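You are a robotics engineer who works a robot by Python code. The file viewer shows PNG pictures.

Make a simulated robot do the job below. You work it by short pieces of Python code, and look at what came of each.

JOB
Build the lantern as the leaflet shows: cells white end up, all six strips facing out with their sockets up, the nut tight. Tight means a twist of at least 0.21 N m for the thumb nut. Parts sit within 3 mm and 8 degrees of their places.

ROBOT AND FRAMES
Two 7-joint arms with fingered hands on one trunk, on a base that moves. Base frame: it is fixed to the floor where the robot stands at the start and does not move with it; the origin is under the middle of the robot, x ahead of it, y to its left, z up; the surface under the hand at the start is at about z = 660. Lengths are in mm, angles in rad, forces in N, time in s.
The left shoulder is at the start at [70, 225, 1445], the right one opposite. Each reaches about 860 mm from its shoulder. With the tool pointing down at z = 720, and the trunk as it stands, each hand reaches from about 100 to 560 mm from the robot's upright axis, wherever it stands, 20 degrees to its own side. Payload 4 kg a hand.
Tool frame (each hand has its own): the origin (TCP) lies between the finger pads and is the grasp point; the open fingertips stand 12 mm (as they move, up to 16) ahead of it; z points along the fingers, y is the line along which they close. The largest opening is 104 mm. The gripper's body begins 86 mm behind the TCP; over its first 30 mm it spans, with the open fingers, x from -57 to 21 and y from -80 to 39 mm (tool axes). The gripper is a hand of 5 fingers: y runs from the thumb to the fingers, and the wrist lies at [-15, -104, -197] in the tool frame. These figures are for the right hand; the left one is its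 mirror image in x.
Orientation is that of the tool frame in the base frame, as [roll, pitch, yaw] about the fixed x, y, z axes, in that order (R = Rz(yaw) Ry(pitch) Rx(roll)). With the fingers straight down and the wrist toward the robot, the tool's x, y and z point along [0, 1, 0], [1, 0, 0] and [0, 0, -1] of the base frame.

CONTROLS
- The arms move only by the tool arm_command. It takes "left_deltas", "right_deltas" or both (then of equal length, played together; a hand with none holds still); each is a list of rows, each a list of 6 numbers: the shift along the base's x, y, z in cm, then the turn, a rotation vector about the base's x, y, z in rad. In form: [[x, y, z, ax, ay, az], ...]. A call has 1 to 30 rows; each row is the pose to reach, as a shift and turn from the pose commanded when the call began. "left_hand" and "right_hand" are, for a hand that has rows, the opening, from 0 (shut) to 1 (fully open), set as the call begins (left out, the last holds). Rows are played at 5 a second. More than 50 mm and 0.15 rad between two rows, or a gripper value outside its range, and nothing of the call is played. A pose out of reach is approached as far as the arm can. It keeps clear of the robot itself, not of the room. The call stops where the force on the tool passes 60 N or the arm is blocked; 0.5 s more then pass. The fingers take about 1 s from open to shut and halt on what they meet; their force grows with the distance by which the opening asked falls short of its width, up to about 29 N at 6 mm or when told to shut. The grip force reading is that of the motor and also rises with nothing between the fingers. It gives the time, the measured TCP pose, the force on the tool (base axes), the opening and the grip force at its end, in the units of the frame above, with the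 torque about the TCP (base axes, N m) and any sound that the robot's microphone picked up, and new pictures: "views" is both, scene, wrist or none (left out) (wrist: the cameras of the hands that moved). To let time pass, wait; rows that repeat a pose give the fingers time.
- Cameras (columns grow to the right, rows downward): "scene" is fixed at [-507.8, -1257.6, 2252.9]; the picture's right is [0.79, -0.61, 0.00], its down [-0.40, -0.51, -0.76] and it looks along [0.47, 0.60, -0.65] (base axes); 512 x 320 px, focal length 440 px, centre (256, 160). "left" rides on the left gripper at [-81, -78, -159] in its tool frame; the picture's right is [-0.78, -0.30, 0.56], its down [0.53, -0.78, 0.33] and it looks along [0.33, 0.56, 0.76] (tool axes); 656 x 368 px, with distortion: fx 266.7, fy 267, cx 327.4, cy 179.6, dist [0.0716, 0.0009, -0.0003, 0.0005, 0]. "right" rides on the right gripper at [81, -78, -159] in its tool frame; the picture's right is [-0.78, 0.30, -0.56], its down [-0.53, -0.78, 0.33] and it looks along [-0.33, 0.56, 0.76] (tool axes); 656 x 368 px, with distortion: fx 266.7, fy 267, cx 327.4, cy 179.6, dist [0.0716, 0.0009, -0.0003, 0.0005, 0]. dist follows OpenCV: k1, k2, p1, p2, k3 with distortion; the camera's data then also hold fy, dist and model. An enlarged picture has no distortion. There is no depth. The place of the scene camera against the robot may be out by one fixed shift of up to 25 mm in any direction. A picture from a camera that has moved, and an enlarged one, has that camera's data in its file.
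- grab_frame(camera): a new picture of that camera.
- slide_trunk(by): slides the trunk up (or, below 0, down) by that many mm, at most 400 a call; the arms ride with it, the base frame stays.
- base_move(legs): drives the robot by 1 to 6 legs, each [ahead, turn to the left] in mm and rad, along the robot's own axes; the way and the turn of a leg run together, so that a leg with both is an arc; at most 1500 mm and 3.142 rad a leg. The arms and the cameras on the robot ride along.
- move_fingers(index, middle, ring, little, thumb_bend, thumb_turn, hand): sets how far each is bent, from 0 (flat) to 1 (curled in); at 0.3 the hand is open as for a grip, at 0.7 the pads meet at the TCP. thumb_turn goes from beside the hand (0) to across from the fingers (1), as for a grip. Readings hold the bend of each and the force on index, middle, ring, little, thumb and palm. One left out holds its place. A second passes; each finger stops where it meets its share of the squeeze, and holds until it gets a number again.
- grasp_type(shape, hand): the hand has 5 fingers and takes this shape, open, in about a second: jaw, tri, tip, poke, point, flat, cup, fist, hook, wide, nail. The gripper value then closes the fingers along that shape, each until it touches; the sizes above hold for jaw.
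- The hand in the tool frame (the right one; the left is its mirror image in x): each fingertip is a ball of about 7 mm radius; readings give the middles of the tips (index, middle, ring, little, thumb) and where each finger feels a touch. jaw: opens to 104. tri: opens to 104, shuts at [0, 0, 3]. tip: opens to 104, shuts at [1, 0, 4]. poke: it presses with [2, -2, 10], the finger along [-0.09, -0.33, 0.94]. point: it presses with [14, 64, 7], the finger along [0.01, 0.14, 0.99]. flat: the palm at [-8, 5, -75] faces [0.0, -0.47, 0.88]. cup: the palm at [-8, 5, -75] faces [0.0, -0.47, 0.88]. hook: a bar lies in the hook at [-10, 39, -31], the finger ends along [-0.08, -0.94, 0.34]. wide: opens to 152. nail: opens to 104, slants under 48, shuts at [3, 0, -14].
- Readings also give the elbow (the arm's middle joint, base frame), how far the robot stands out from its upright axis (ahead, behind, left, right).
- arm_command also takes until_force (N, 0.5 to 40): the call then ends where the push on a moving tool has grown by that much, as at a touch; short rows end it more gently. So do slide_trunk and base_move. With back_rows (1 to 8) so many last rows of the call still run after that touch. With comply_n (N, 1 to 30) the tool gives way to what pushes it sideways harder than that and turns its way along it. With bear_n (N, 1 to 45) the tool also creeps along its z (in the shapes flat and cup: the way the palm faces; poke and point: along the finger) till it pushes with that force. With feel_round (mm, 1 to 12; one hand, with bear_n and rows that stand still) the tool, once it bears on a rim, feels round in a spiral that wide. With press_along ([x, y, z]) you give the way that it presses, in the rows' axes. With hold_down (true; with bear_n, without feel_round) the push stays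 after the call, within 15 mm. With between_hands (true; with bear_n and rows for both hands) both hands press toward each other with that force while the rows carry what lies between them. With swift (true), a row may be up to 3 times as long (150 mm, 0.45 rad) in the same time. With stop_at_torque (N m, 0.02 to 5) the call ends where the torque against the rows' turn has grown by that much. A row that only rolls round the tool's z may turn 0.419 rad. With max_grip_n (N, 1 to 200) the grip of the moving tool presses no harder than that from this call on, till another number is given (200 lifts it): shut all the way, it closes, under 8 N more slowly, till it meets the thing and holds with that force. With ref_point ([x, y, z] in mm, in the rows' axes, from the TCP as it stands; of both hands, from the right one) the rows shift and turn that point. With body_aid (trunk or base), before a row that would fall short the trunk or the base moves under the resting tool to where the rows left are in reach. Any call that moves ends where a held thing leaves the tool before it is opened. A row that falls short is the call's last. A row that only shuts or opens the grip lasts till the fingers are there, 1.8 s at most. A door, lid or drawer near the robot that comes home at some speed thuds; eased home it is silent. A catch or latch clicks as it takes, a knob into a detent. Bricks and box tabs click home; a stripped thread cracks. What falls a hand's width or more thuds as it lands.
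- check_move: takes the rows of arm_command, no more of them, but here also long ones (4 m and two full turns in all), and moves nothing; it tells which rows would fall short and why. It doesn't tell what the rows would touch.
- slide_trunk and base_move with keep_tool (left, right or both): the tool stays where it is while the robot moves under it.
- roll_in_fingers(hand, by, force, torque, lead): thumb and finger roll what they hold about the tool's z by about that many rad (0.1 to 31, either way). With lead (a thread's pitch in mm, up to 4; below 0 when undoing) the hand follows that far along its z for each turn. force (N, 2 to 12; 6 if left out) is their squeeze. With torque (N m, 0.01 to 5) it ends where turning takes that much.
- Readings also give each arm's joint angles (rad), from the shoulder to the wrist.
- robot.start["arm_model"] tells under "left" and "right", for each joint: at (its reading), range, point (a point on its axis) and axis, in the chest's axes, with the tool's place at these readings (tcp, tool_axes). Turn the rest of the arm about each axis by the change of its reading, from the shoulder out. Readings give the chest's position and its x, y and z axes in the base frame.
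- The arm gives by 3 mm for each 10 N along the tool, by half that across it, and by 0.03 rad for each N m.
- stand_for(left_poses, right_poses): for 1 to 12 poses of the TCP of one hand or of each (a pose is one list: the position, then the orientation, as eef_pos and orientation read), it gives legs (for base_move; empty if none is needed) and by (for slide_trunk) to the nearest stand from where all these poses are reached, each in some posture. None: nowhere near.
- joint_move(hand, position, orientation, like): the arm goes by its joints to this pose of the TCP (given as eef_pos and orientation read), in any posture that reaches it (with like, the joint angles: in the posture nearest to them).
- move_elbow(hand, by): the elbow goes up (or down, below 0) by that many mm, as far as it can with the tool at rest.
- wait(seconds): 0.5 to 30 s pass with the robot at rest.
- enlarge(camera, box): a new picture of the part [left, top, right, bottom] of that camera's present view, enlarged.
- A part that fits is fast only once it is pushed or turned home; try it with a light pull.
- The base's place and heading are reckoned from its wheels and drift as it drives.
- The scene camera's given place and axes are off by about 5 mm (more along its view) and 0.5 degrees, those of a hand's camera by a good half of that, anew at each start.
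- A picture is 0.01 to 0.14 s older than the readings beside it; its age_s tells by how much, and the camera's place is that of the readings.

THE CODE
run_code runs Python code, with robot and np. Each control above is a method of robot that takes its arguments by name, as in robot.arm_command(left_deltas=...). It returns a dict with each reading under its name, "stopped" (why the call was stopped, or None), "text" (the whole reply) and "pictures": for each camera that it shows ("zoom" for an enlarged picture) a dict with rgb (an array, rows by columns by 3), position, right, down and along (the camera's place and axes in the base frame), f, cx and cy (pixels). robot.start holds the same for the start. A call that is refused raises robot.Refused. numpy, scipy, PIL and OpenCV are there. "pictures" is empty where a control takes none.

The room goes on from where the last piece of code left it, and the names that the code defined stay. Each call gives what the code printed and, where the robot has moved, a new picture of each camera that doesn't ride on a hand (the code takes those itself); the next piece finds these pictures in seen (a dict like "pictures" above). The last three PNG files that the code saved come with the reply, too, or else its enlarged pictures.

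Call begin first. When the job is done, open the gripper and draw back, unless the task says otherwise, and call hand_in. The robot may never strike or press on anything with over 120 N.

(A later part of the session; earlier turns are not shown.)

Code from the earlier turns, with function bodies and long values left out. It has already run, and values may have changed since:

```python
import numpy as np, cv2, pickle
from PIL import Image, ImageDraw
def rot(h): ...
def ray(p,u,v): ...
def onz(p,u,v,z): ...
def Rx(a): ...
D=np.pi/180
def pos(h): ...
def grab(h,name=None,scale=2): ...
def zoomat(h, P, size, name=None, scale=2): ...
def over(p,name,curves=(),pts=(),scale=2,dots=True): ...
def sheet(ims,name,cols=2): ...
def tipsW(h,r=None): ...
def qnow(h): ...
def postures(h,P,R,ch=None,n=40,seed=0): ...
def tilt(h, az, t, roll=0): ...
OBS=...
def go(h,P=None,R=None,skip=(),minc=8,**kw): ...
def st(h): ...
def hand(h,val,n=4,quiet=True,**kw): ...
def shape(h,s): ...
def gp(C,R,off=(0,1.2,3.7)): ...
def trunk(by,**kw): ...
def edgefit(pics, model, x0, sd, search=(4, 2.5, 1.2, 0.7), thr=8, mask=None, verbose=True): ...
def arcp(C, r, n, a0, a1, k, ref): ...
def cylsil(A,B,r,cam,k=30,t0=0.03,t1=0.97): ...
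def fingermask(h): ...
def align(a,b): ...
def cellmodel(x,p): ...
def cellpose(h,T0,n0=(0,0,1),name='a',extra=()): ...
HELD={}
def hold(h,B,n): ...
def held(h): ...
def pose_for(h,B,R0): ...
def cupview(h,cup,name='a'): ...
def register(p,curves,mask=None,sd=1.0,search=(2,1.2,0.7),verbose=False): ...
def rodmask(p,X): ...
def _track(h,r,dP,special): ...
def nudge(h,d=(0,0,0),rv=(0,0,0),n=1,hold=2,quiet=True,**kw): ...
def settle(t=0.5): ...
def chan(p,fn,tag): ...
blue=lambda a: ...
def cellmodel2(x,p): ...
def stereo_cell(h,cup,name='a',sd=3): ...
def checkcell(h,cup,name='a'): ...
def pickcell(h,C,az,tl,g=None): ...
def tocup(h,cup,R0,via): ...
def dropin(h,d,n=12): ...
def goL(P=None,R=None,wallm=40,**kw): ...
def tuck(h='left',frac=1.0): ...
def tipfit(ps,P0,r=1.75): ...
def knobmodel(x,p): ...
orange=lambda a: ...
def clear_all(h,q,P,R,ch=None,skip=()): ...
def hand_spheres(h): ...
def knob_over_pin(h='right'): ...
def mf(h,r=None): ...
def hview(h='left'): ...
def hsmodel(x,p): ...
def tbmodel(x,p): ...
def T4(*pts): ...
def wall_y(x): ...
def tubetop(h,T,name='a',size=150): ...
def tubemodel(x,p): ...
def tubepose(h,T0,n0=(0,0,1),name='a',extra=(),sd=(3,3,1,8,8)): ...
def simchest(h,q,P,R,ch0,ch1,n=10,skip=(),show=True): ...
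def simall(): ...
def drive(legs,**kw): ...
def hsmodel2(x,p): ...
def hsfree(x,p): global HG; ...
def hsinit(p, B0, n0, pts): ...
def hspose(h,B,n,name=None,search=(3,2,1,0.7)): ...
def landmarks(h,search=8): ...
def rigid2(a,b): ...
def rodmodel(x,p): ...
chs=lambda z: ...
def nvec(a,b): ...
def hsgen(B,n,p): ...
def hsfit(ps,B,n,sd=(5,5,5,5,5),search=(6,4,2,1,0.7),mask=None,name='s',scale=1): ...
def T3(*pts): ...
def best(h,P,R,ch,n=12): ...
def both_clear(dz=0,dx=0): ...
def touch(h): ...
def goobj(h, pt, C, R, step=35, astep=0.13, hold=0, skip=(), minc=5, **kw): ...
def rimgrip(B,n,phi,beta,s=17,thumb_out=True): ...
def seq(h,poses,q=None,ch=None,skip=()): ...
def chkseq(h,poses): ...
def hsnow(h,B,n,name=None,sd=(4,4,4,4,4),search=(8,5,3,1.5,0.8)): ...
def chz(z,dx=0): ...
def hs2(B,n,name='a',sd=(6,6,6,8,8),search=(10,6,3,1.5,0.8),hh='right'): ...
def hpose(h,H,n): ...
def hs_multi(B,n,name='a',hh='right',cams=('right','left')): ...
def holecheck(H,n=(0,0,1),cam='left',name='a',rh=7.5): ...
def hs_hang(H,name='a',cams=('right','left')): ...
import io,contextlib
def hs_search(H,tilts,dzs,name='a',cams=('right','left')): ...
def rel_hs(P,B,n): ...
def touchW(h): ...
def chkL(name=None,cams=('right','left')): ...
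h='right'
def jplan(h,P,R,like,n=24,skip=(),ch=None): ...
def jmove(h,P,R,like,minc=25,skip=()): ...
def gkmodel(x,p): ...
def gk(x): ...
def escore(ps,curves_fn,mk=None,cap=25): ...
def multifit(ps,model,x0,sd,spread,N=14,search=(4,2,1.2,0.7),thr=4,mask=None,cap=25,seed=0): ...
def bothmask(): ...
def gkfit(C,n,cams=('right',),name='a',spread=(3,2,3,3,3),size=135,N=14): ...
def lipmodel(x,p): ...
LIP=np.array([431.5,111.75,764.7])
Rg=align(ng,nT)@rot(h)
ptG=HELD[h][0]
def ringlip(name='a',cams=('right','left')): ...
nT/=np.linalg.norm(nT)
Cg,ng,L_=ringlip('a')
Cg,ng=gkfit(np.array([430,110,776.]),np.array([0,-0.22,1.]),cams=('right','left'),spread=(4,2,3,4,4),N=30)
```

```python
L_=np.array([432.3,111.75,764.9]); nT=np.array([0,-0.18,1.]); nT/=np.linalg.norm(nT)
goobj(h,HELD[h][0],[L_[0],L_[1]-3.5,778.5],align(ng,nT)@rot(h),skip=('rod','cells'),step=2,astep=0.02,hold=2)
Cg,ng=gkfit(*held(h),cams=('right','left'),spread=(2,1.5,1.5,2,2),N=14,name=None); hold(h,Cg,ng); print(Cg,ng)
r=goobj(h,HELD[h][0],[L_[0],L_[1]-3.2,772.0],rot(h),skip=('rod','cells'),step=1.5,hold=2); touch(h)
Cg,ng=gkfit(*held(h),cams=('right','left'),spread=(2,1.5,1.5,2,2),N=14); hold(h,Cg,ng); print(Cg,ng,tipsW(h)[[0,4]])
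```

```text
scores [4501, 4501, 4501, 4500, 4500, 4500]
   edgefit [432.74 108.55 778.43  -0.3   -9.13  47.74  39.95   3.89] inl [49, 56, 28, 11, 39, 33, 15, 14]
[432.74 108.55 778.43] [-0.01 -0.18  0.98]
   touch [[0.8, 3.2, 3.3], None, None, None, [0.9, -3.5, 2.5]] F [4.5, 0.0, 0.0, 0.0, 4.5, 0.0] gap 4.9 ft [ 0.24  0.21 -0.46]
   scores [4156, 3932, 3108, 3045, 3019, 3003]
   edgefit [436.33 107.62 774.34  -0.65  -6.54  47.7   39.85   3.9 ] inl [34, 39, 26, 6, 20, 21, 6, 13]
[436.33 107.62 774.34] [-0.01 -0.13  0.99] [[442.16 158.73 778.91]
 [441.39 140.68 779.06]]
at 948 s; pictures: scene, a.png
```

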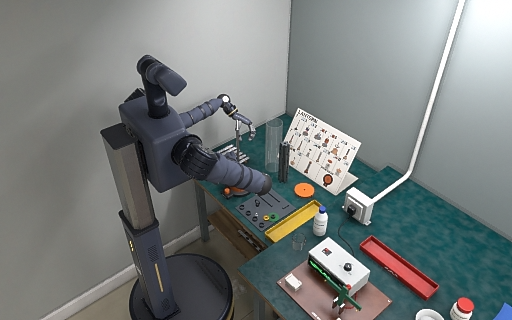

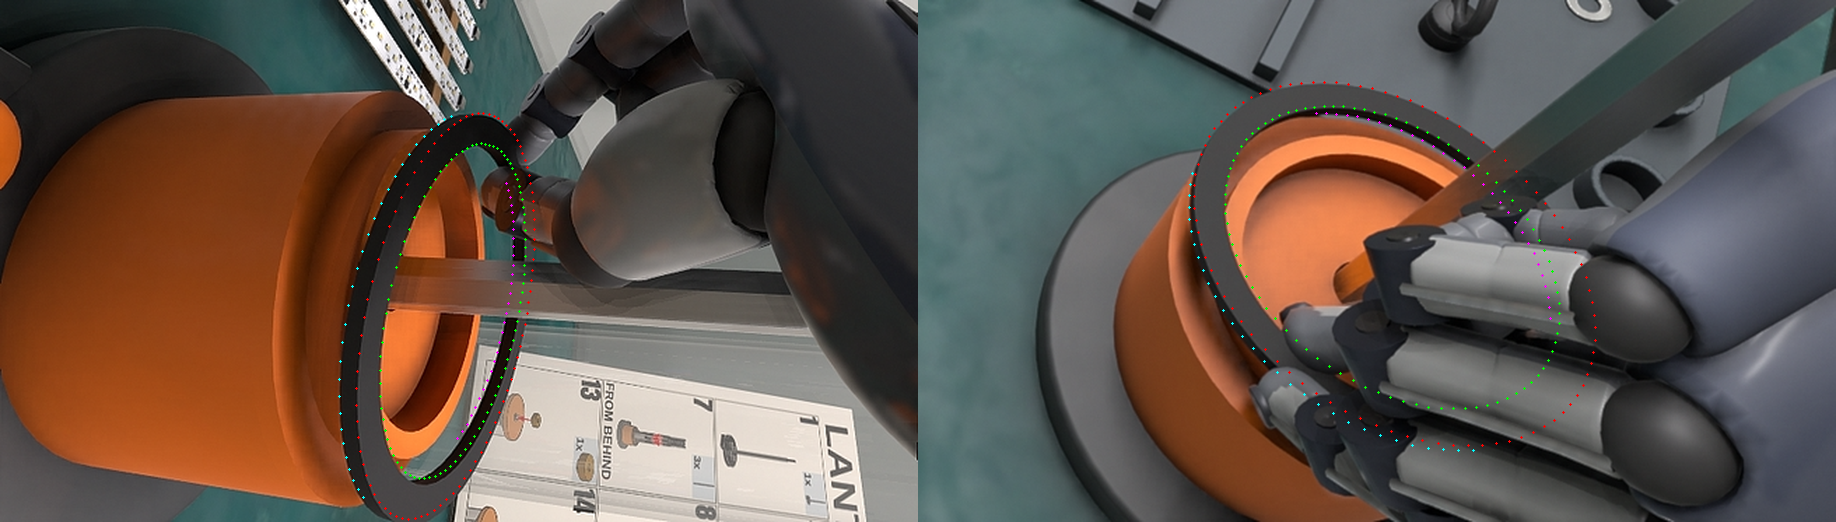

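```python
nudge(h,(-3,-2,0),n=3,hold=2); touch(h)
Cg,ng=gkfit(*held(h),cams=('right','left'),spread=(2.5,1.5,2,2,3),N=24); hold(h,Cg,ng); print(Cg,ng,HELD[h])
p=zoomat(h,[425,78,763],50,'b',1.6); q=zoomat('scene',[428,88,765],120,'c',1.6)
```

```text
touch [[0.8, 3.8, 3.6], None, None, None, [0.7, -2.9, 3.2]] F [4.5, 0.0, 0.0, 0.0, 4.5, 0.1] gap 4.9 ft [-0.12 -0.18  0.17]
   scores [4495, 4494, 4494, 4494, 4493, 4493]
   edgefit [433.61 104.99 774.11  -0.7   -5.9   47.85  40.06   3.88] inl [55, 60, 30, 15, 44, 47, 16, 15]
[433.61 104.99 774.11] [-0.01 -0.12  0.99] (array([  3.32, -43.49,  -1.92]), array([-0.62,  0.04, -0.78]))
at 949 s; pictures: scene, a.png, b.png, c.png
```

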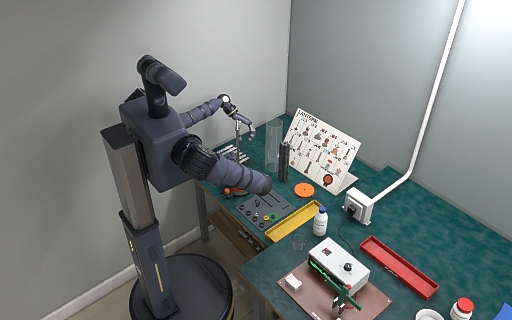

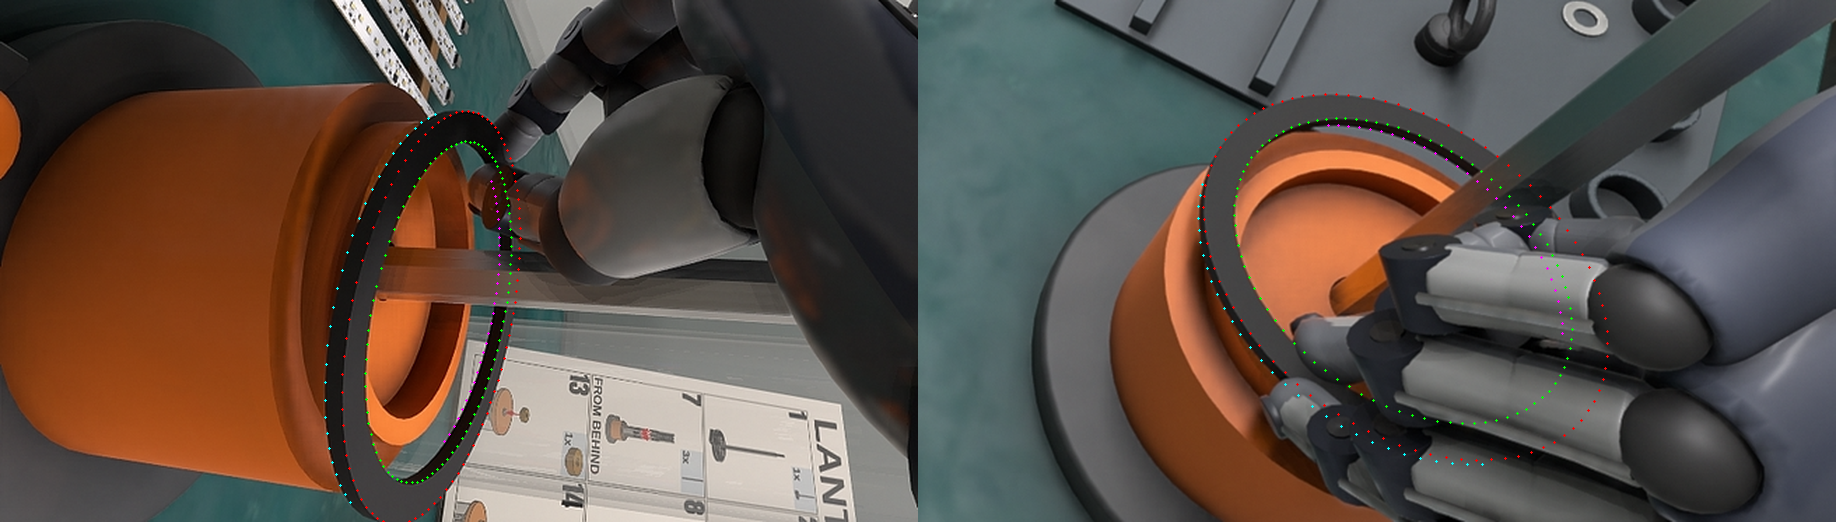

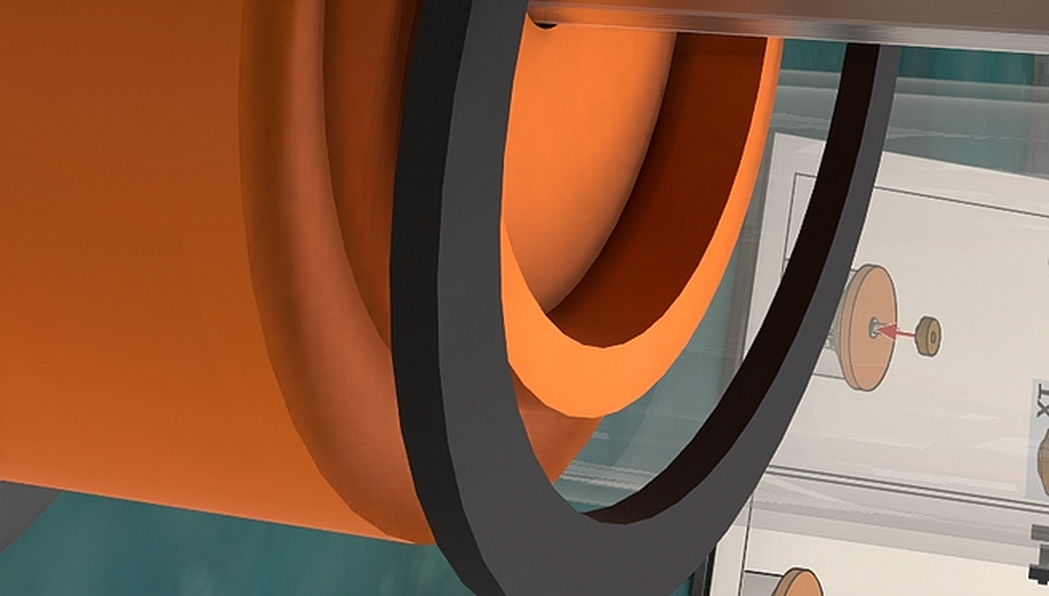

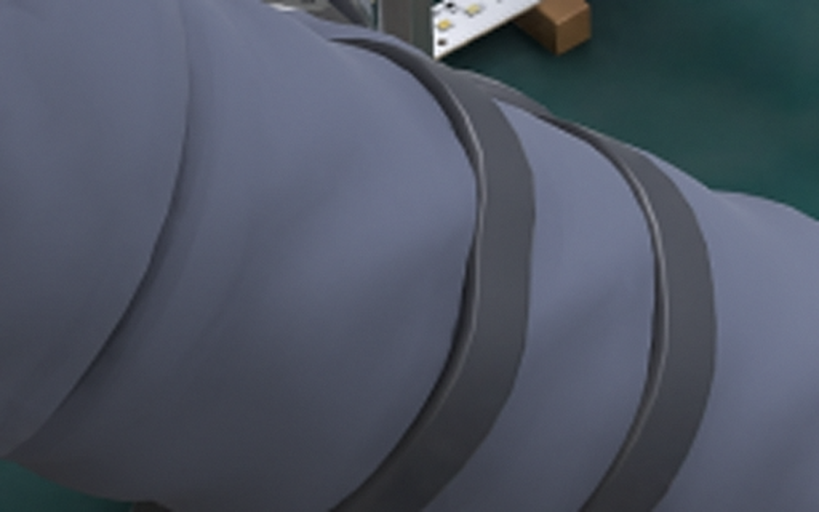

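```python
nT=np.array([0,-0.19,1.]); nT/=np.linalg.norm(nT)
r=goobj(h,HELD[h][0],[L_[0],L_[1]-5.0,770.8],align(ng,nT)@rot(h),skip=('rod','cells'),step=1.5,astep=0.02,hold=2); touch(h)
Cg,ng=gkfit(*held(h),cams=('right','left'),spread=(2.5,1.5,2,2,3),N=16,name=None); hold(h,Cg,ng); print(Cg,ng,HELD[h],tipsW(h)[[0,4]])
r=nudge(h,(L_[0]-Cg[0],L_[1]-0.3-Cg[1],0),n=4,hold=2); touch(h)
Cg,ng=gkfit(*held(h),cams=('right','left'),spread=(2.5,1.5,2,2,3),N=16); hold(h,Cg,ng); print(Cg,ng,HELD[h])
```

```text
touch [[1.0, 2.9, 3.4], None, None, None, [0.2, -3.7, 3.3]] F [4.8, 0.1, 0.0, 0.1, 4.8, 0.0] gap 6.4 ft [ 0.13 -0.17 -0.11]
   scores [4097, 4093, 3874, 3797, 3795, 3041]
   edgefit [430.35 107.31 768.19   0.5  -12.48  47.8   40.     3.94] inl [39, 43, 28, 1, 35, 22, 12, 0]
[430.35 107.31 768.19] [ 0.01 -0.24  0.97] (array([  6.57, -43.69,  -1.13]), array([-0.62, -0.01, -0.78])) [[437.12 156.69 780.46]
 [437.7  140.68 776.01]]
   touch [[0.6, 3.3, 2.7], None, None, None, [0.5, -3.7, 3.3]] F [4.4, 0.0, 0.0, 0.1, 5.1, 0.1] gap 6.4 ft [-0.12 -0.44 -0.26]
   scores [3943, 3780, 3765, 3759, 3730, 3099]
   edgefit [432.85 111.32 768.65   0.25 -11.59  47.77  39.96   3.94] inl [36, 46, 27, 2, 34, 28, 14, 3]
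[432.85 111.32 768.65] [ 0.   -0.23  0.97] (array([  5.57, -43.76,  -1.15]), array([-0.62,  0.  , -0.78]))
at 952 s; pictures: scene, a.png
```

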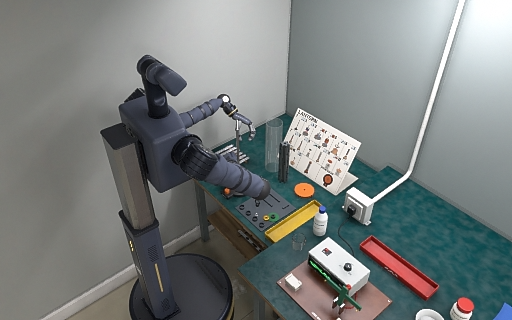

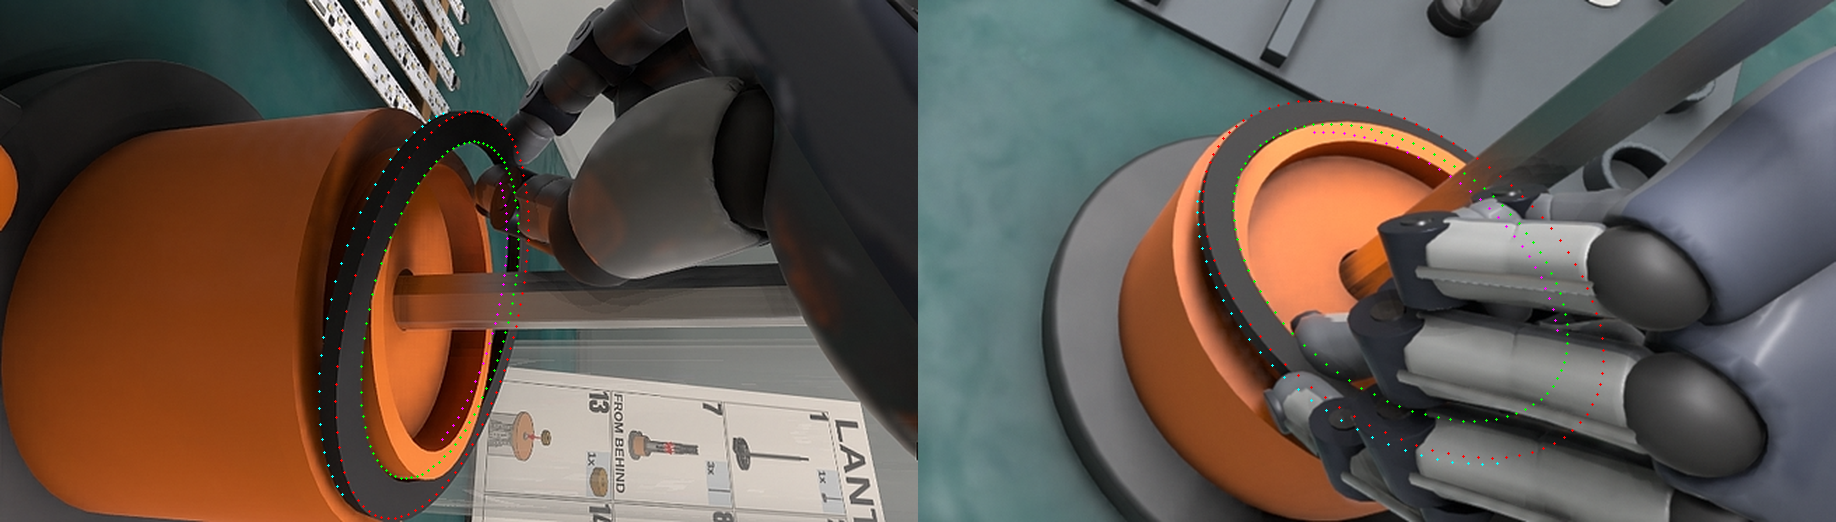

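```python
ptP=np.array([0.6,0,3.2]); Pp=pos(h)+rot(h)@ptP
r=goobj(h,ptP,Pp+[0,1.0,-1.6],Rx(-5.5*D)@rot(h),skip=('rod','cells'),step=1,astep=0.02,hold=2); touch(h)
Cg,ng=gkfit(*held(h),cams=('right','left'),spread=(1.5,1.5,1.5,2,3),N=12,name=None); print(Cg,ng,tipsW(h)[[0,4]])
hand(h,0.125,n=4); touch(h)
nudge(h,(-3,3,25),n=4,hold=1)
Cg,ng=gkfit(np.array([*L_[:2],760]),np.array([0,-0.04,1]),cams=('right','left'),spread=(1,1,3,1,4),N=14); print(Cg,ng)
```

```text
touch [[1.3, 3.1, 2.8], None, None, None, [1.0, -4.0, 3.3]] F [4.6, 0.0, 0.0, 0.1, 4.6, 0.0] gap 6.1 ft [-0.02  0.33 -0.66]
   scores [4339, 4329, 4329, 4327, 4327, 4326]
   edgefit [433.43 111.23 769.72  -0.15  -8.05  47.83  40.     3.92] inl [57, 59, 30, 7, 41, 37, 16, 0]
[433.43 111.23 769.72] [-0.   -0.16  0.99] [[439.   161.99 777.92]
 [439.25 145.12 775.1 ]]
   touch None F [0.0, 0.0, 0.0, 0.0, 0.0, 0.0] gap 14.3 ft [ 0.03  0.05 -0.1 ]
   scores [4534, 4509, 4502, 3923, 3872, 3754]
   edgefit [433.66 112.7  757.25   0.4    0.07  47.85  39.95   3.89] inl [52, 47, 30, 12, 42, 20, 21, 3]
[433.66 112.7  757.25] [0.01 0.   1.  ]
at 957 s; pictures: scene, a.png
```

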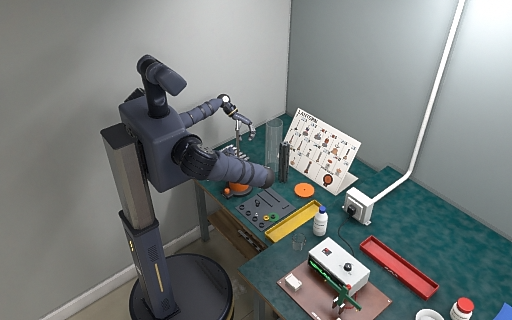

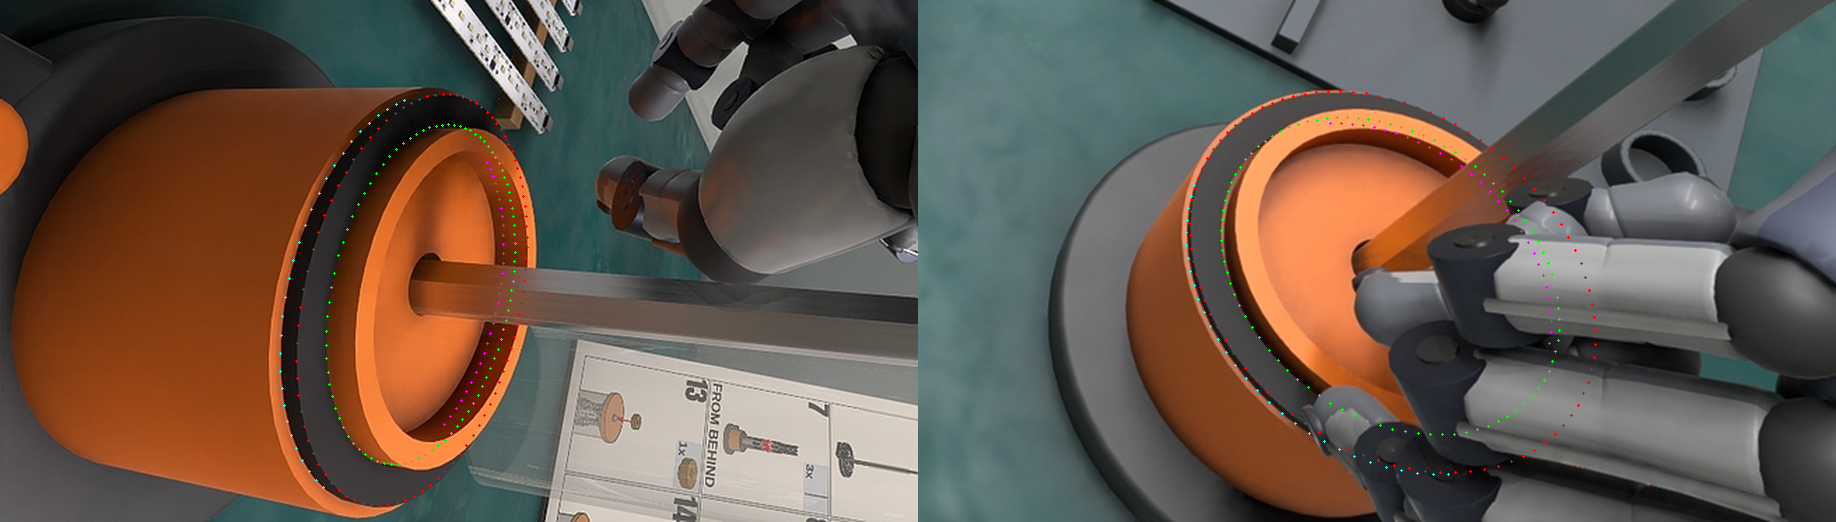

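```python
import pickle
go(h,pos(h)+[-55,0,25],skip=('rod',),quiet=True)
go(h,[385,-20,880],quiet=True); shape(h,'jaw'); hand(h,0.1,n=2)
goL([520,240,960],tilt('left',-90,35),quiet=True)
trunk(100)
for P,R in (([470,-80,1010],tilt(h,110,10)),([625,-25,990],tilt(h,90,5))): go(h,P,R,quiet=True)
settle(); st(h); st('left')
p=grab(h,'a'); K1=zoomat(h,[650,20,912],70,'b')
```

```text
tuck [ 172.  361. 1004.] -> [184.4 298.5 985.2] tcp off [-0.6  0.  -0.5]
left pos [ 518.   239.4 1058.9] rpy [179.5  34.9  89.5] F [0.3, 1.0, -0.3] T [-0.02, 0.0, -0.02] gap 32.2 ff [0.0, 0.0, 0.0, 0.0, 0.0, 0.0]
right pos [385.1 -19.1 980.7] rpy [170.2  37.8 173.9] F [-0.4, 0.2, 1.4] T [0.03, -0.02, 0.02] gap 10.5 ff [0.0, 0.0, 0.1, 0.1, 0.1, 0.0]
   chest [-28.5, -0.1, 1375.1] [-870.0, 70.0]
    right q [ 1.17  0.28 -1.54  1.25  0.65 -1.01  1.24] elbow [335.6, -302.0, 1250.2] out [706.0, 270.0, 426.0, 364.0] chest [-28.1, 1.7, 1375.0]
    left q [ 0.27  0.22  0.26  1.8   0.78 -1.49  0.14] elbow [145.8, 301.1, 1068.2] out [706.0, 270.0, 426.0, 364.0] chest [-28.1, 1.7, 1375.0]
at 972 s; pictures: scene, a.png, b.png
```

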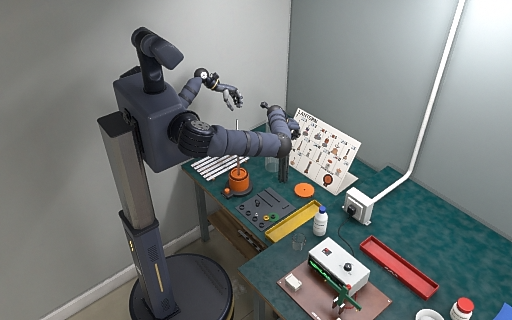

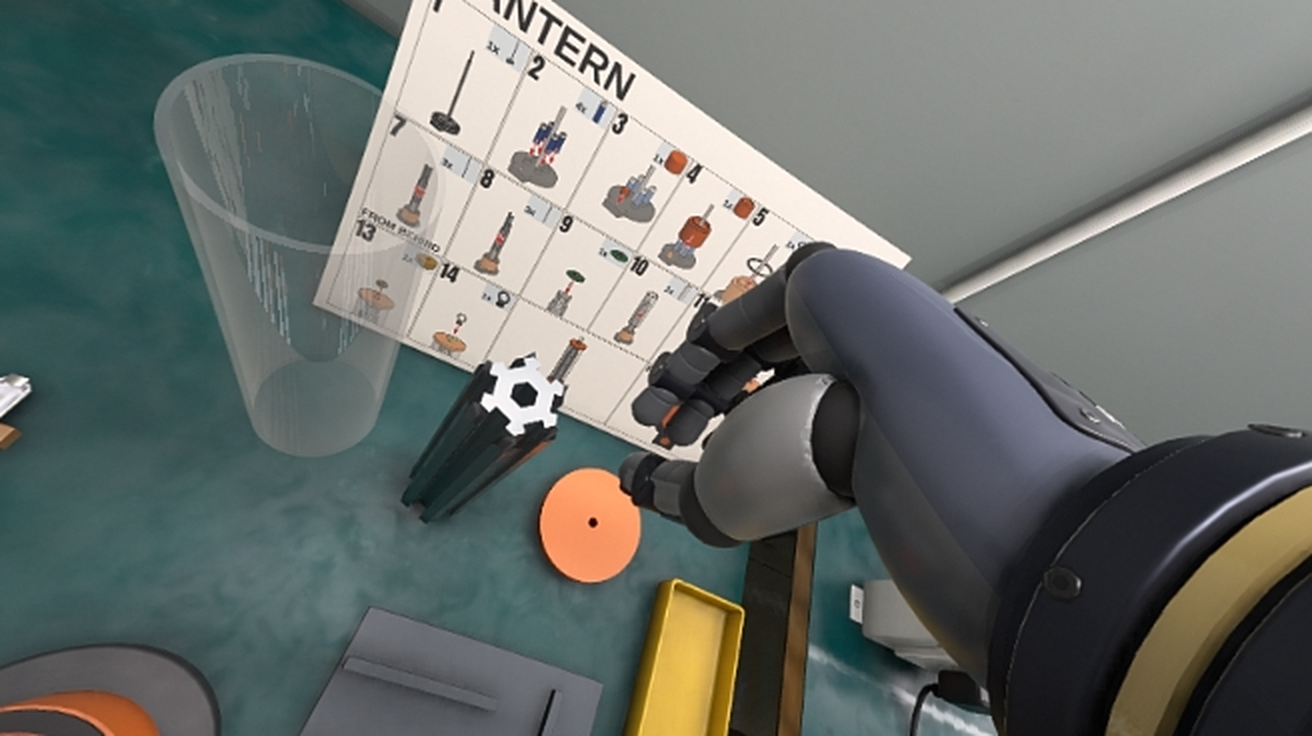

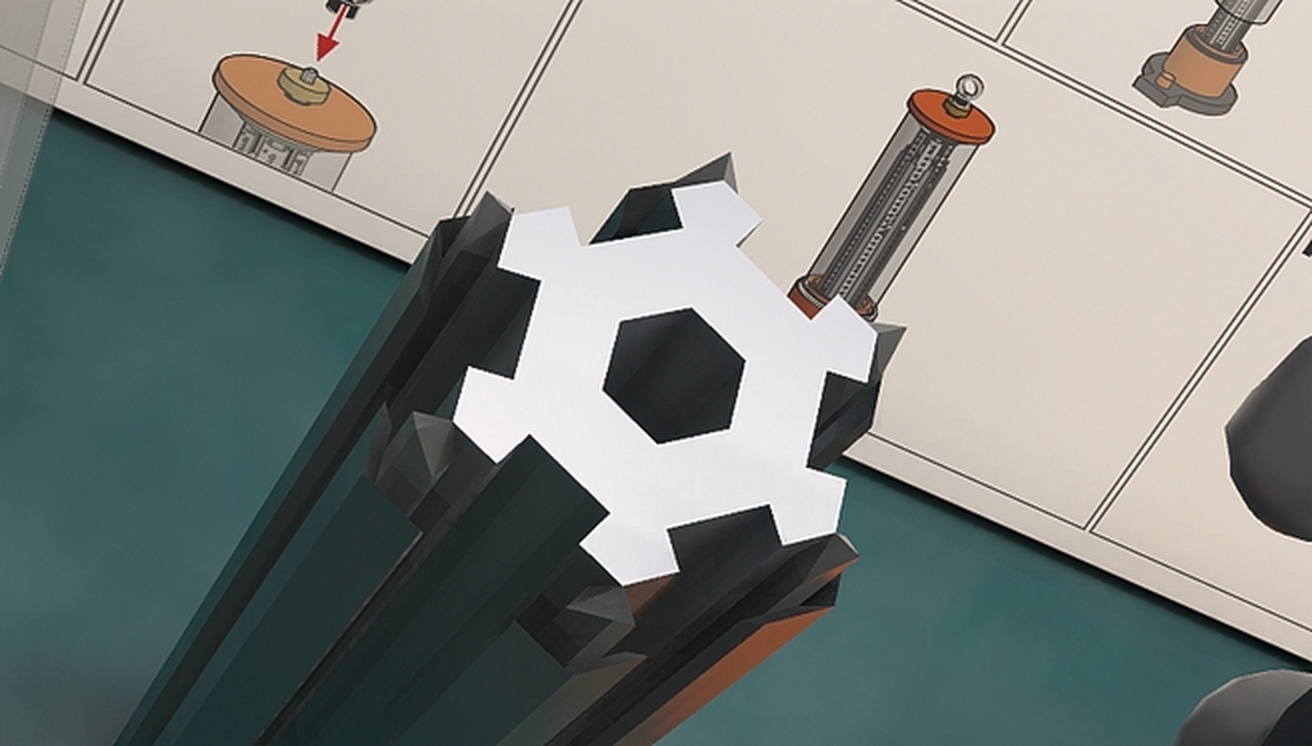

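```python
go(h,[640,-60,935],tilt(h,75,25),quiet=True,hold=1); K2=zoomat(h,[650,20,905],75)
go(h,[585,-5,900],tilt(h,140,-20),quiet=True,hold=1); K3=zoomat(h,[650,20,905],80); K3b=zoomat(h,[650,20,690],100)
sheet([Image.fromarray(p['rgb']).resize((984,560),Image.LANCZOS) for p in (K2,K3,K3b)],'a',2)
V=[(620,321),(692,307),(746,361),(731,428),(660,444),(603,389)]
Pv=np.array([onz(K1,u/2,v/2,915) for u,v in V]); c=Pv.mean(0); print(c,np.linalg.norm(Pv-c,axis=1),np.degrees(np.arctan2(*(Pv-c)[:,[1,0]].T))%60)
for nm,V in (('corner',[(511,213),(724,181),(878,333),(838,533),(622,586),(454,419)]),('notch floor',[(583,245),(682,227),(738,245),(811,319),(826,372),(808,467),(770,505),(668,529),(609,513),(530,435),(514,379),(539,281)]),('notch top',[(570,206),(672,190),(763,221),(841,295),(867,381),(846,480),(783,545),(679,572),(581,541),(497,463),(468,367),(498,267)])):
    Pv=np.array([onz(K1,u/2,v/2,915) for u,v in V])-c; print(nm,np.linalg.norm(Pv,axis=1),np.degrees(np.arctan2(Pv[:,1],Pv[:,0]))%60)
```

```text
[649.6   17.99 915.  ] [7.15 7.09 7.03 7.13 7.05 7.08] [13.47 13.3  12.15 13.31 13.84 12.25]
corner [21.24 20.85 20.95 21.16 21.07 20.91] [12.85 12.81 12.77 13.   12.51 12.42]
notch floor [14.94 15.   15.04 14.93 14.74 15.06 15.02 14.98 15.08 15.02 14.97 15.12] [ 2.08 23.67  2.12 23.29  1.99 23.28  2.36 23.19  1.96 23.37  2.52 23.87]
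notch top [18.8  18.72 18.66 19.   18.81 18.79 18.83 18.95 18.64 18.9  18.99 18.85] [58.36 27.1  58.52 26.51 58.97 26.77 58.44 26.84 58.41 27.02 58.74 27.39]
at 976 s; pictures: scene, a.png
```

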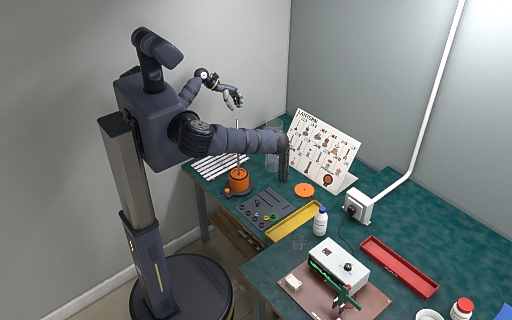

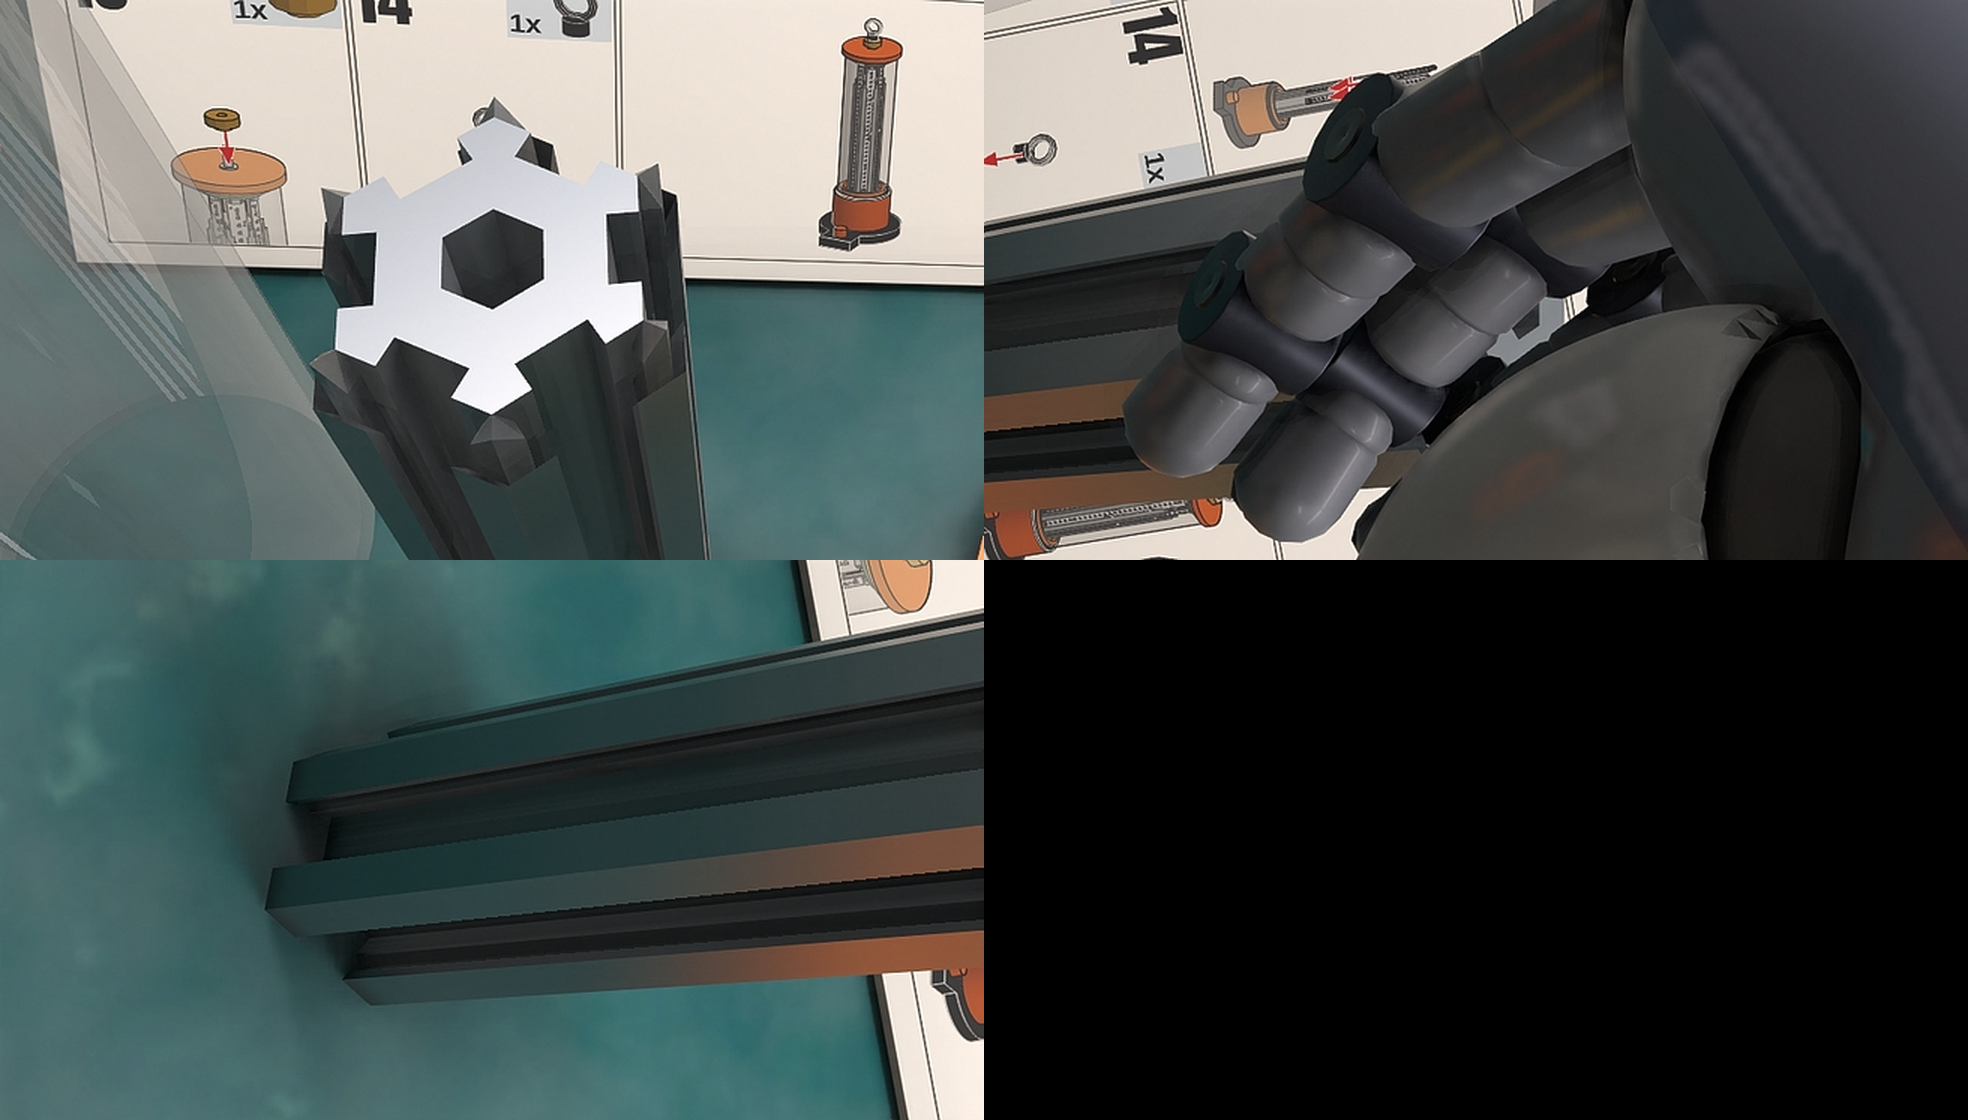

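```python
def seg(a,b,k=10,t0=0.12): t=np.linspace(t0,1-t0,k)[:,None]; return a+(b-a)*t
def coretop(C,th,n=(0,0,1),s=1.0,bore=True):
    Q=align((0,0,1),n); out=[]
    for k in range(6):
        a=(th+60*k)*D; u=Q@np.array([np.cos(a),np.sin(a),0]); v=Q@np.array([-np.sin(a),np.cos(a),0]); f=lambda r,w: C+s*(r*u+w*v)
        if bore: out.append(seg(f(6.14,-3.54),f(6.14,3.54)))
        out+=[seg(f(14.15,-5),f(14.15,5)),seg(f(14.15,5),f(18.2,5),6),seg(f(14.15,-5),f(18.2,-5),6),seg(f(18.2,5),f(18.2,10.5),6),seg(f(18.2,-5),f(18.2,-10.5),6)]
    return out
def quiet(f,*a,**k):
    with contextlib.redirect_stdout(io.StringIO()): return f(*a,**k)
md=lambda x,p: coretop(x[:3],x[3],s=x[4]/20)
x=edgefit([K1,K2],md,[649.6,18,915,42.8,20],[3,3,5,2,1],search=(3,2,1,0.5),verbose=False); print(x); CT=x
sheet([over(p,None,md(x,p),scale=1.4) for p in (K1,K2)],'a')
for uv in [(265,909-560),(287,801-560),(343,978-560)]:
    P=onz(K3b,uv[0]/1.5,uv[1]/1.5,660.5)-[x[0],x[1],0]; print('foot',P,np.hypot(*P[:2]),np.degrees(np.arctan2(P[1],P[0]))%60)
for a,b in (((731,151),(661,163)),((907,326),(666,321)),((488,191),(494,97))):
    pass
# spike tips: intersect rays with the corner planes
def oncorner(p,u,v,ang):
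    o,d=ray(p,u,v); nrm=np.array([-np.sin(ang*D),np.cos(ang*D),0]); t=((np.array([x[0],x[1],0])-o)@nrm)/(d@nrm); P=o+t*d; return np.hypot(P[0]-x[0],P[1]-x[1]),P[2]-x[2]
for nm,p,sc,uv in (('K2',K2,1.5,[(661,163),(322,188),(666,321),(314,361),(677,197),(323,227)]),('K1',K1,2,[(731,151),(488,191),(907,326),(859,555),(413,412),(440,220),(835,605)])):
    for u,v in uv:
        P=onz(p,u/sc,v/sc,x[2]-4)-x[:3]; ang=np.degrees(np.arctan2(P[1],P[0])); ang=12.8+60*round((ang-12.8)/60); print(nm,(u,v),round(ang),np.round(oncorner(p,u/sc,v/sc,ang),1))
```

```text
[650.95  17.83 911.99  42.89  20.17]
foot [-26.14  -5.21 660.5 ] 26.65609812762532 11.277472626536536
foot [-20.13  13.49 660.5 ] 24.231898621263056 26.158503687936843
foot [-12.79 -19.36 660.5 ] 23.207498397104406 56.54431362624054
K2 (661, 163) -47 [24.8 -2.1]
K2 (322, 188) 73 [24.7 -2.1]
K2 (666, 321) -107 [24.4  0.6]
K2 (314, 361) 133 [24.1 -1.6]
K2 (677, 197) -47 [ 26.7 -14.3]
K2 (323, 227) 73 [ 28.  -16.2]
K1 (731, 151) 13 [24.2  0.6]
K1 (488, 191) 73 [24.3  0.1]
K1 (907, 326) -47 [24.6  0.1]
K1 (859, 555) -107 [24.5  0.1]
K1 (413, 412) 133 [25.9  5.4]
K1 (440, 220) 73 [ 26.7 -11.9]
K1 (835, 605) -107 [ 26.9 -11.6]
at 976 s; pictures: a.png
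```

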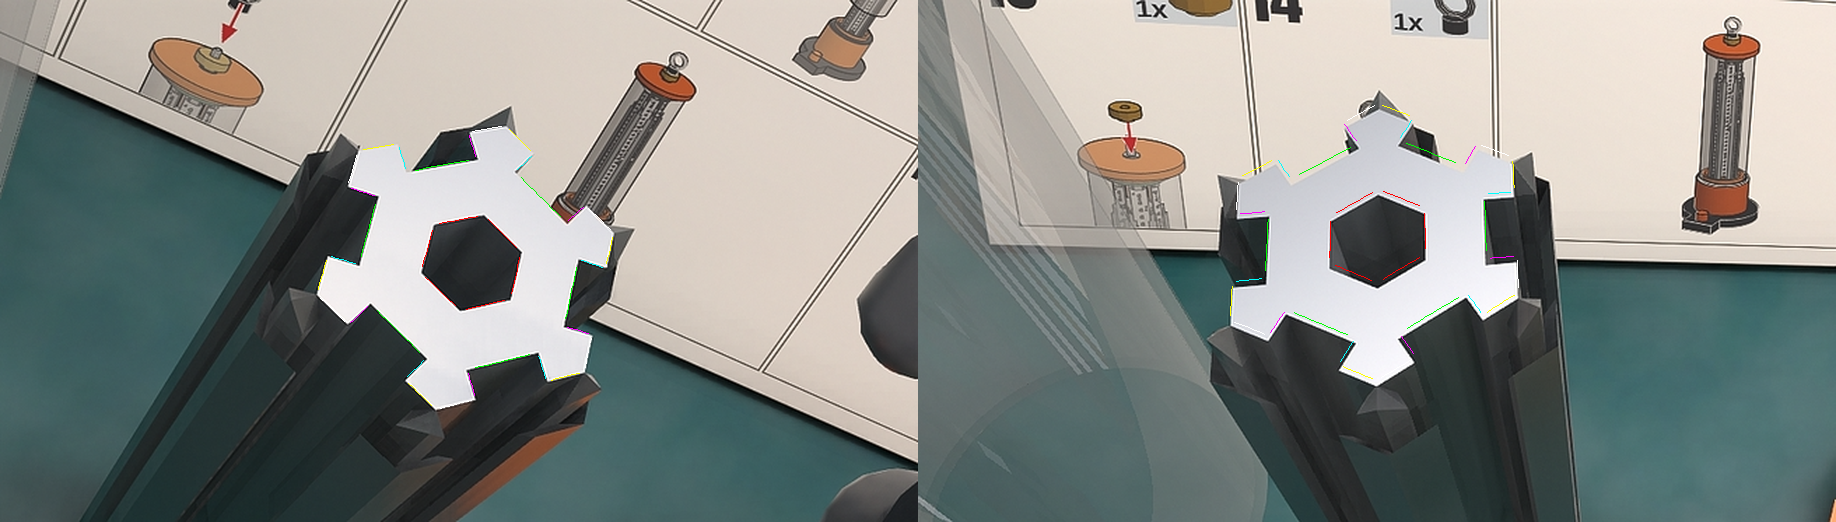

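```python
x=edgefit([K1,K2],md,[651,17.8,910.8,42.9,20.3],[3,3,0.3,2,0.1],search=(2,1,0.5),verbose=False); print(x); CT=x
CORE=np.array([651.2,17.7]); OBS['core']=(651.2,17.7,27,660,912)
Rc=tilt(h,72.9,90); Pc=gp([*CORE,797],Rc,(0,0,3))
for cz,dx in ((1110,0),(1150,60)):
    print('chest',cz,dx); ch=chz(cz,dx)
    o=postures(h,Pc,Rc,ch,n=25); 
    for a in o[:6]: print(a[0],a[1].round(),round(a[2],2))
Rr=tilt(h,67.6,90)
for cz,dx in ((1440,0),(1440,60)):
    print('chest',cz,dx); o=postures(h,gp([432.5,111.7,1240],Rr,(0,0,3)),Rr,chz(cz,dx),n=25)
    for a in o[:6]: print(a[0],a[1].round(),round(a[2],2))
```

```text
[651.01  17.82 911.85  42.92  20.19]
chest 1110 0
[ 0.83  0.37 -1.34  1.1  -1.82 -0.37 -1.91] [ 272. -328.  900.] 0.77
[ 0.78  0.35 -1.24  1.1   1.2   0.33  1.28] [ 264. -324.  889.] 0.76
[ 0.63  0.28 -0.93  1.1   0.53  0.2   1.7 ] [ 237. -303.  857.] 0.68
[ 0.68  0.31 -1.04  1.1  -2.3  -0.23 -1.66] [ 246. -312.  868.] 0.56
[ 0.44  0.02 -0.35  1.1   1.9  -0.34 -0.17] [ 196. -228.  819.] 0.42
[ 0.44  0.02 -0.33  1.1   1.88 -0.35 -0.17] [ 195. -226.  819.] 0.42
chest 1150 60
[ 0.61  0.4  -1.2   1.23 -1.9  -0.38 -2.02] [ 282. -339.  900.] 0.8
[ 0.61  0.4  -1.2   1.23  1.23  0.38  1.13] [ 282. -339.  899.] 0.8
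[ 0.61  0.4  -1.19  1.23 -1.91 -0.37 -2.01] [ 281. -338.  898.] 0.8
[ 0.59  0.39 -1.15  1.23  1.18  0.35  1.15] [ 277. -336.  894.] 0.79
[ 0.56  0.38 -1.1   1.23  1.1   0.33  1.19] [ 271. -333.  889.] 0.78
[ 0.48  0.34 -0.95  1.23 -2.33 -0.25 -1.78] [ 255. -320.  875.] 0.53
chest 1440 0
[ 0.38  0.34 -1.15  2.06  2.4   0.79 -0.43] [ 164. -319. 1149.] 0.45
[-0.09 -0.03 -0.67  2.06 -0.29 -0.45  1.76] [  26. -203. 1110.] 0.37
[ 1.37  0.26 -2.15  2.06  2.57  1.45  0.43] [ 352. -296. 1364.] 0.29
[-0.21 -0.21 -0.54  2.06  0.08 -0.43  1.21] [ -11. -147. 1123.] 0.19
[-0.21 -0.22 -0.53  2.06  0.1  -0.43  1.19] [ -12. -144. 1124.] 0.18
[ 0.52  0.39 -1.29  2.06 -0.76 -0.89  2.85] [ 198. -333. 1171.] 0.15
chest 1440 60
[-0.15  0.1  -0.84  2.19  2.5   0.51 -1.04] [  62. -244. 1112.] 0.33
[ 0.18  0.32 -1.14  2.19  2.29  0.8  -0.55] [ 162. -312. 1127.] 0.33
[-0.26 -0.01 -0.74  2.19 -0.44 -0.43  1.79] [  27. -210. 1117.] 0.33
[ 1.3   0.21 -2.18  2.19  2.52  1.63  0.34] [ 409. -280. 1341.] 0.33
[-0.36 -0.12 -0.66  2.19 -0.16 -0.38  1.41] [  -1. -173. 1129.] 0.28
[-0.4  -0.18 -0.62  2.19 -0.01 -0.37  1.21] [ -12. -155. 1136.] 0.22
at 976 s; pictures: none, as the robot has not moved
```

```python
go(h,[560,-70,1010],tilt(h,100,10),quiet=True); hand(h,0.75,n=2); st(h)
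Ppre=Pc-Rc[:,2]*62
q1,o=jplan(h,Ppre+[0,0,245],Rc,[0.78,0.38,-1.24,1.2,1.3,0.35,1.2])
both_clear(-245)
print({k:round(v) for k,v in clear_all(h,q1,Ppre,Rc,chz(1130)).items() if v<90})
```

```text
right q [ 1.25  0.58 -1.66  1.62  0.74 -0.85  1.22] elbow [310.6, -392.2, 1280.9] out [666.0, 270.0, 426.0, 459.0] chest [-28.2, 0.1, 1373.3]
jplan [ 1.25  0.58 -1.66  1.62  0.74 -0.85  1.22] -> [ 0.79  0.51 -1.37  1.17  1.2   0.44  1.39] err 0.000 {'core': 69} [array([ 561.,  -70., 1009.]), array([ 563.,  -33., 1002.]), array([ 571.,   -5., 1005.]), array([ 584.,    8., 1014.]), array([ 602.,    5., 1026.]), array([ 620.,  -17., 1037.])]
left {'wall': 53} [array([147., 302., 824.]), array([415., 365., 969.])]
right {'core': 49, 'table': 88} [array([ 310., -393., 1036.]), array([ 467., -137.,  955.])]
{'core': 40, 'glass': 11, 'table': 65, 'bench2': 62}
at 979 s; pictures: scene
```

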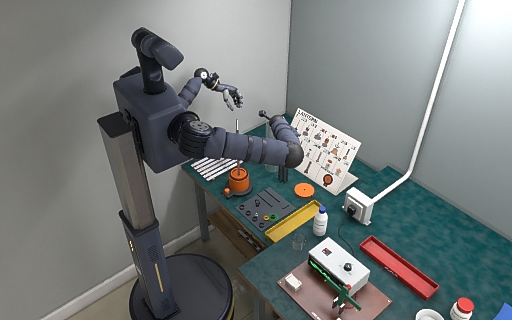

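```python
jmove(h,Ppre+[0,0,245],Rc,q1)
go(h,Pc+[0,0,245],Rc,quiet=True,hold=1); st(h)
print({k:round(v) for k,v in clear_all(h,qnow(h),Pc,Rc,chz(1129)).items() if v<90})
trunk(-165)
K4=zoomat(h,[*CORE,905],80); x4=edgefit([K4],md,CT,[2,2,1,1,0.01],search=(2,1,0.5),mask=fingermask(h)); over(K4,'a',md(x4,K4))
p=grab(h,'b')
```

```text
jplan [ 1.25  0.58 -1.66  1.62  0.74 -0.85  1.22] -> [ 0.79  0.51 -1.37  1.17  1.2   0.44  1.39] err 0.000 {'core': 69} [array([ 561.,  -70., 1009.]), array([ 563.,  -33., 1002.]), array([ 571.,   -5., 1005.]), array([ 584.,    8., 1014.]), array([ 602.,    5., 1026.]), array([ 620.,  -17., 1037.])]
code208:1: UserWarning: Gimbal lock detected. Setting third angle to zero since it is not possible to uniquely determine all angles.
  jmove(h,Ppre+[0,0,245],Rc,q1)
right pos [ 632.7  -44.4 1042.2] rpy [  71.6  -89.8 -178.6] F [0.2, 0.6, -0.8] T [-0.01, 0.01, 0.04] gap 79.9 ff [0.0, 0.0, 0.0, 0.0, 0.0, 0.0]
    right q [ 0.77  0.5  -1.32  1.16  1.13  0.42  1.43] elbow [246.9, -367.9, 1162.8] out [723.0, 270.0, 426.0, 441.0] chest [-28.4, -0.4, 1376.3]
    right q [ 0.79  0.33 -1.32  1.02  1.16  0.4   1.37] elbow [269.7, -319.0, 1154.2] out [740.0, 270.0, 425.0, 390.0] chest [-30.2, -0.4, 1373.7]
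{'core': 10, 'tube': 68, 'glass': 36, 'table': 65, 'bench2': 87}
left pos [519.1 241.  896.3] rpy [179.5  34.8  89.5] F [0.7, 0.7, -0.1] T [0.01, 0.0, -0.02] gap 32.2 ff [0.0, 0.0, 0.1, 0.0, 0.0, 0.0]
right pos [650.  14. 877.] rpy [ 95.9 -89.8 157.1] F [-0.6, 1.3, 0.2] T [0.01, 0.02, -0.02] gap 79.9 ff [0.0, 0.0, 0.0, 0.0, 0.0, 0.0]
   chest [-30.0, -0.3, 1208.7] [-705.0, 235.0]
   edgefit [650.08  16.36 910.43  42.83  20.19] inl [10, 10, 6, 6, 6, 6, 10, 10, 6, 6, 5, 5, 10, 10, 6, 6, 6, 6, 10, 10, 6, 6, 6, 6, 10, 10, 6, 6, 6, 6, 10, 10, 6, 6, 4, 6]
at 985 s; pictures: scene, a.png, b.png
```

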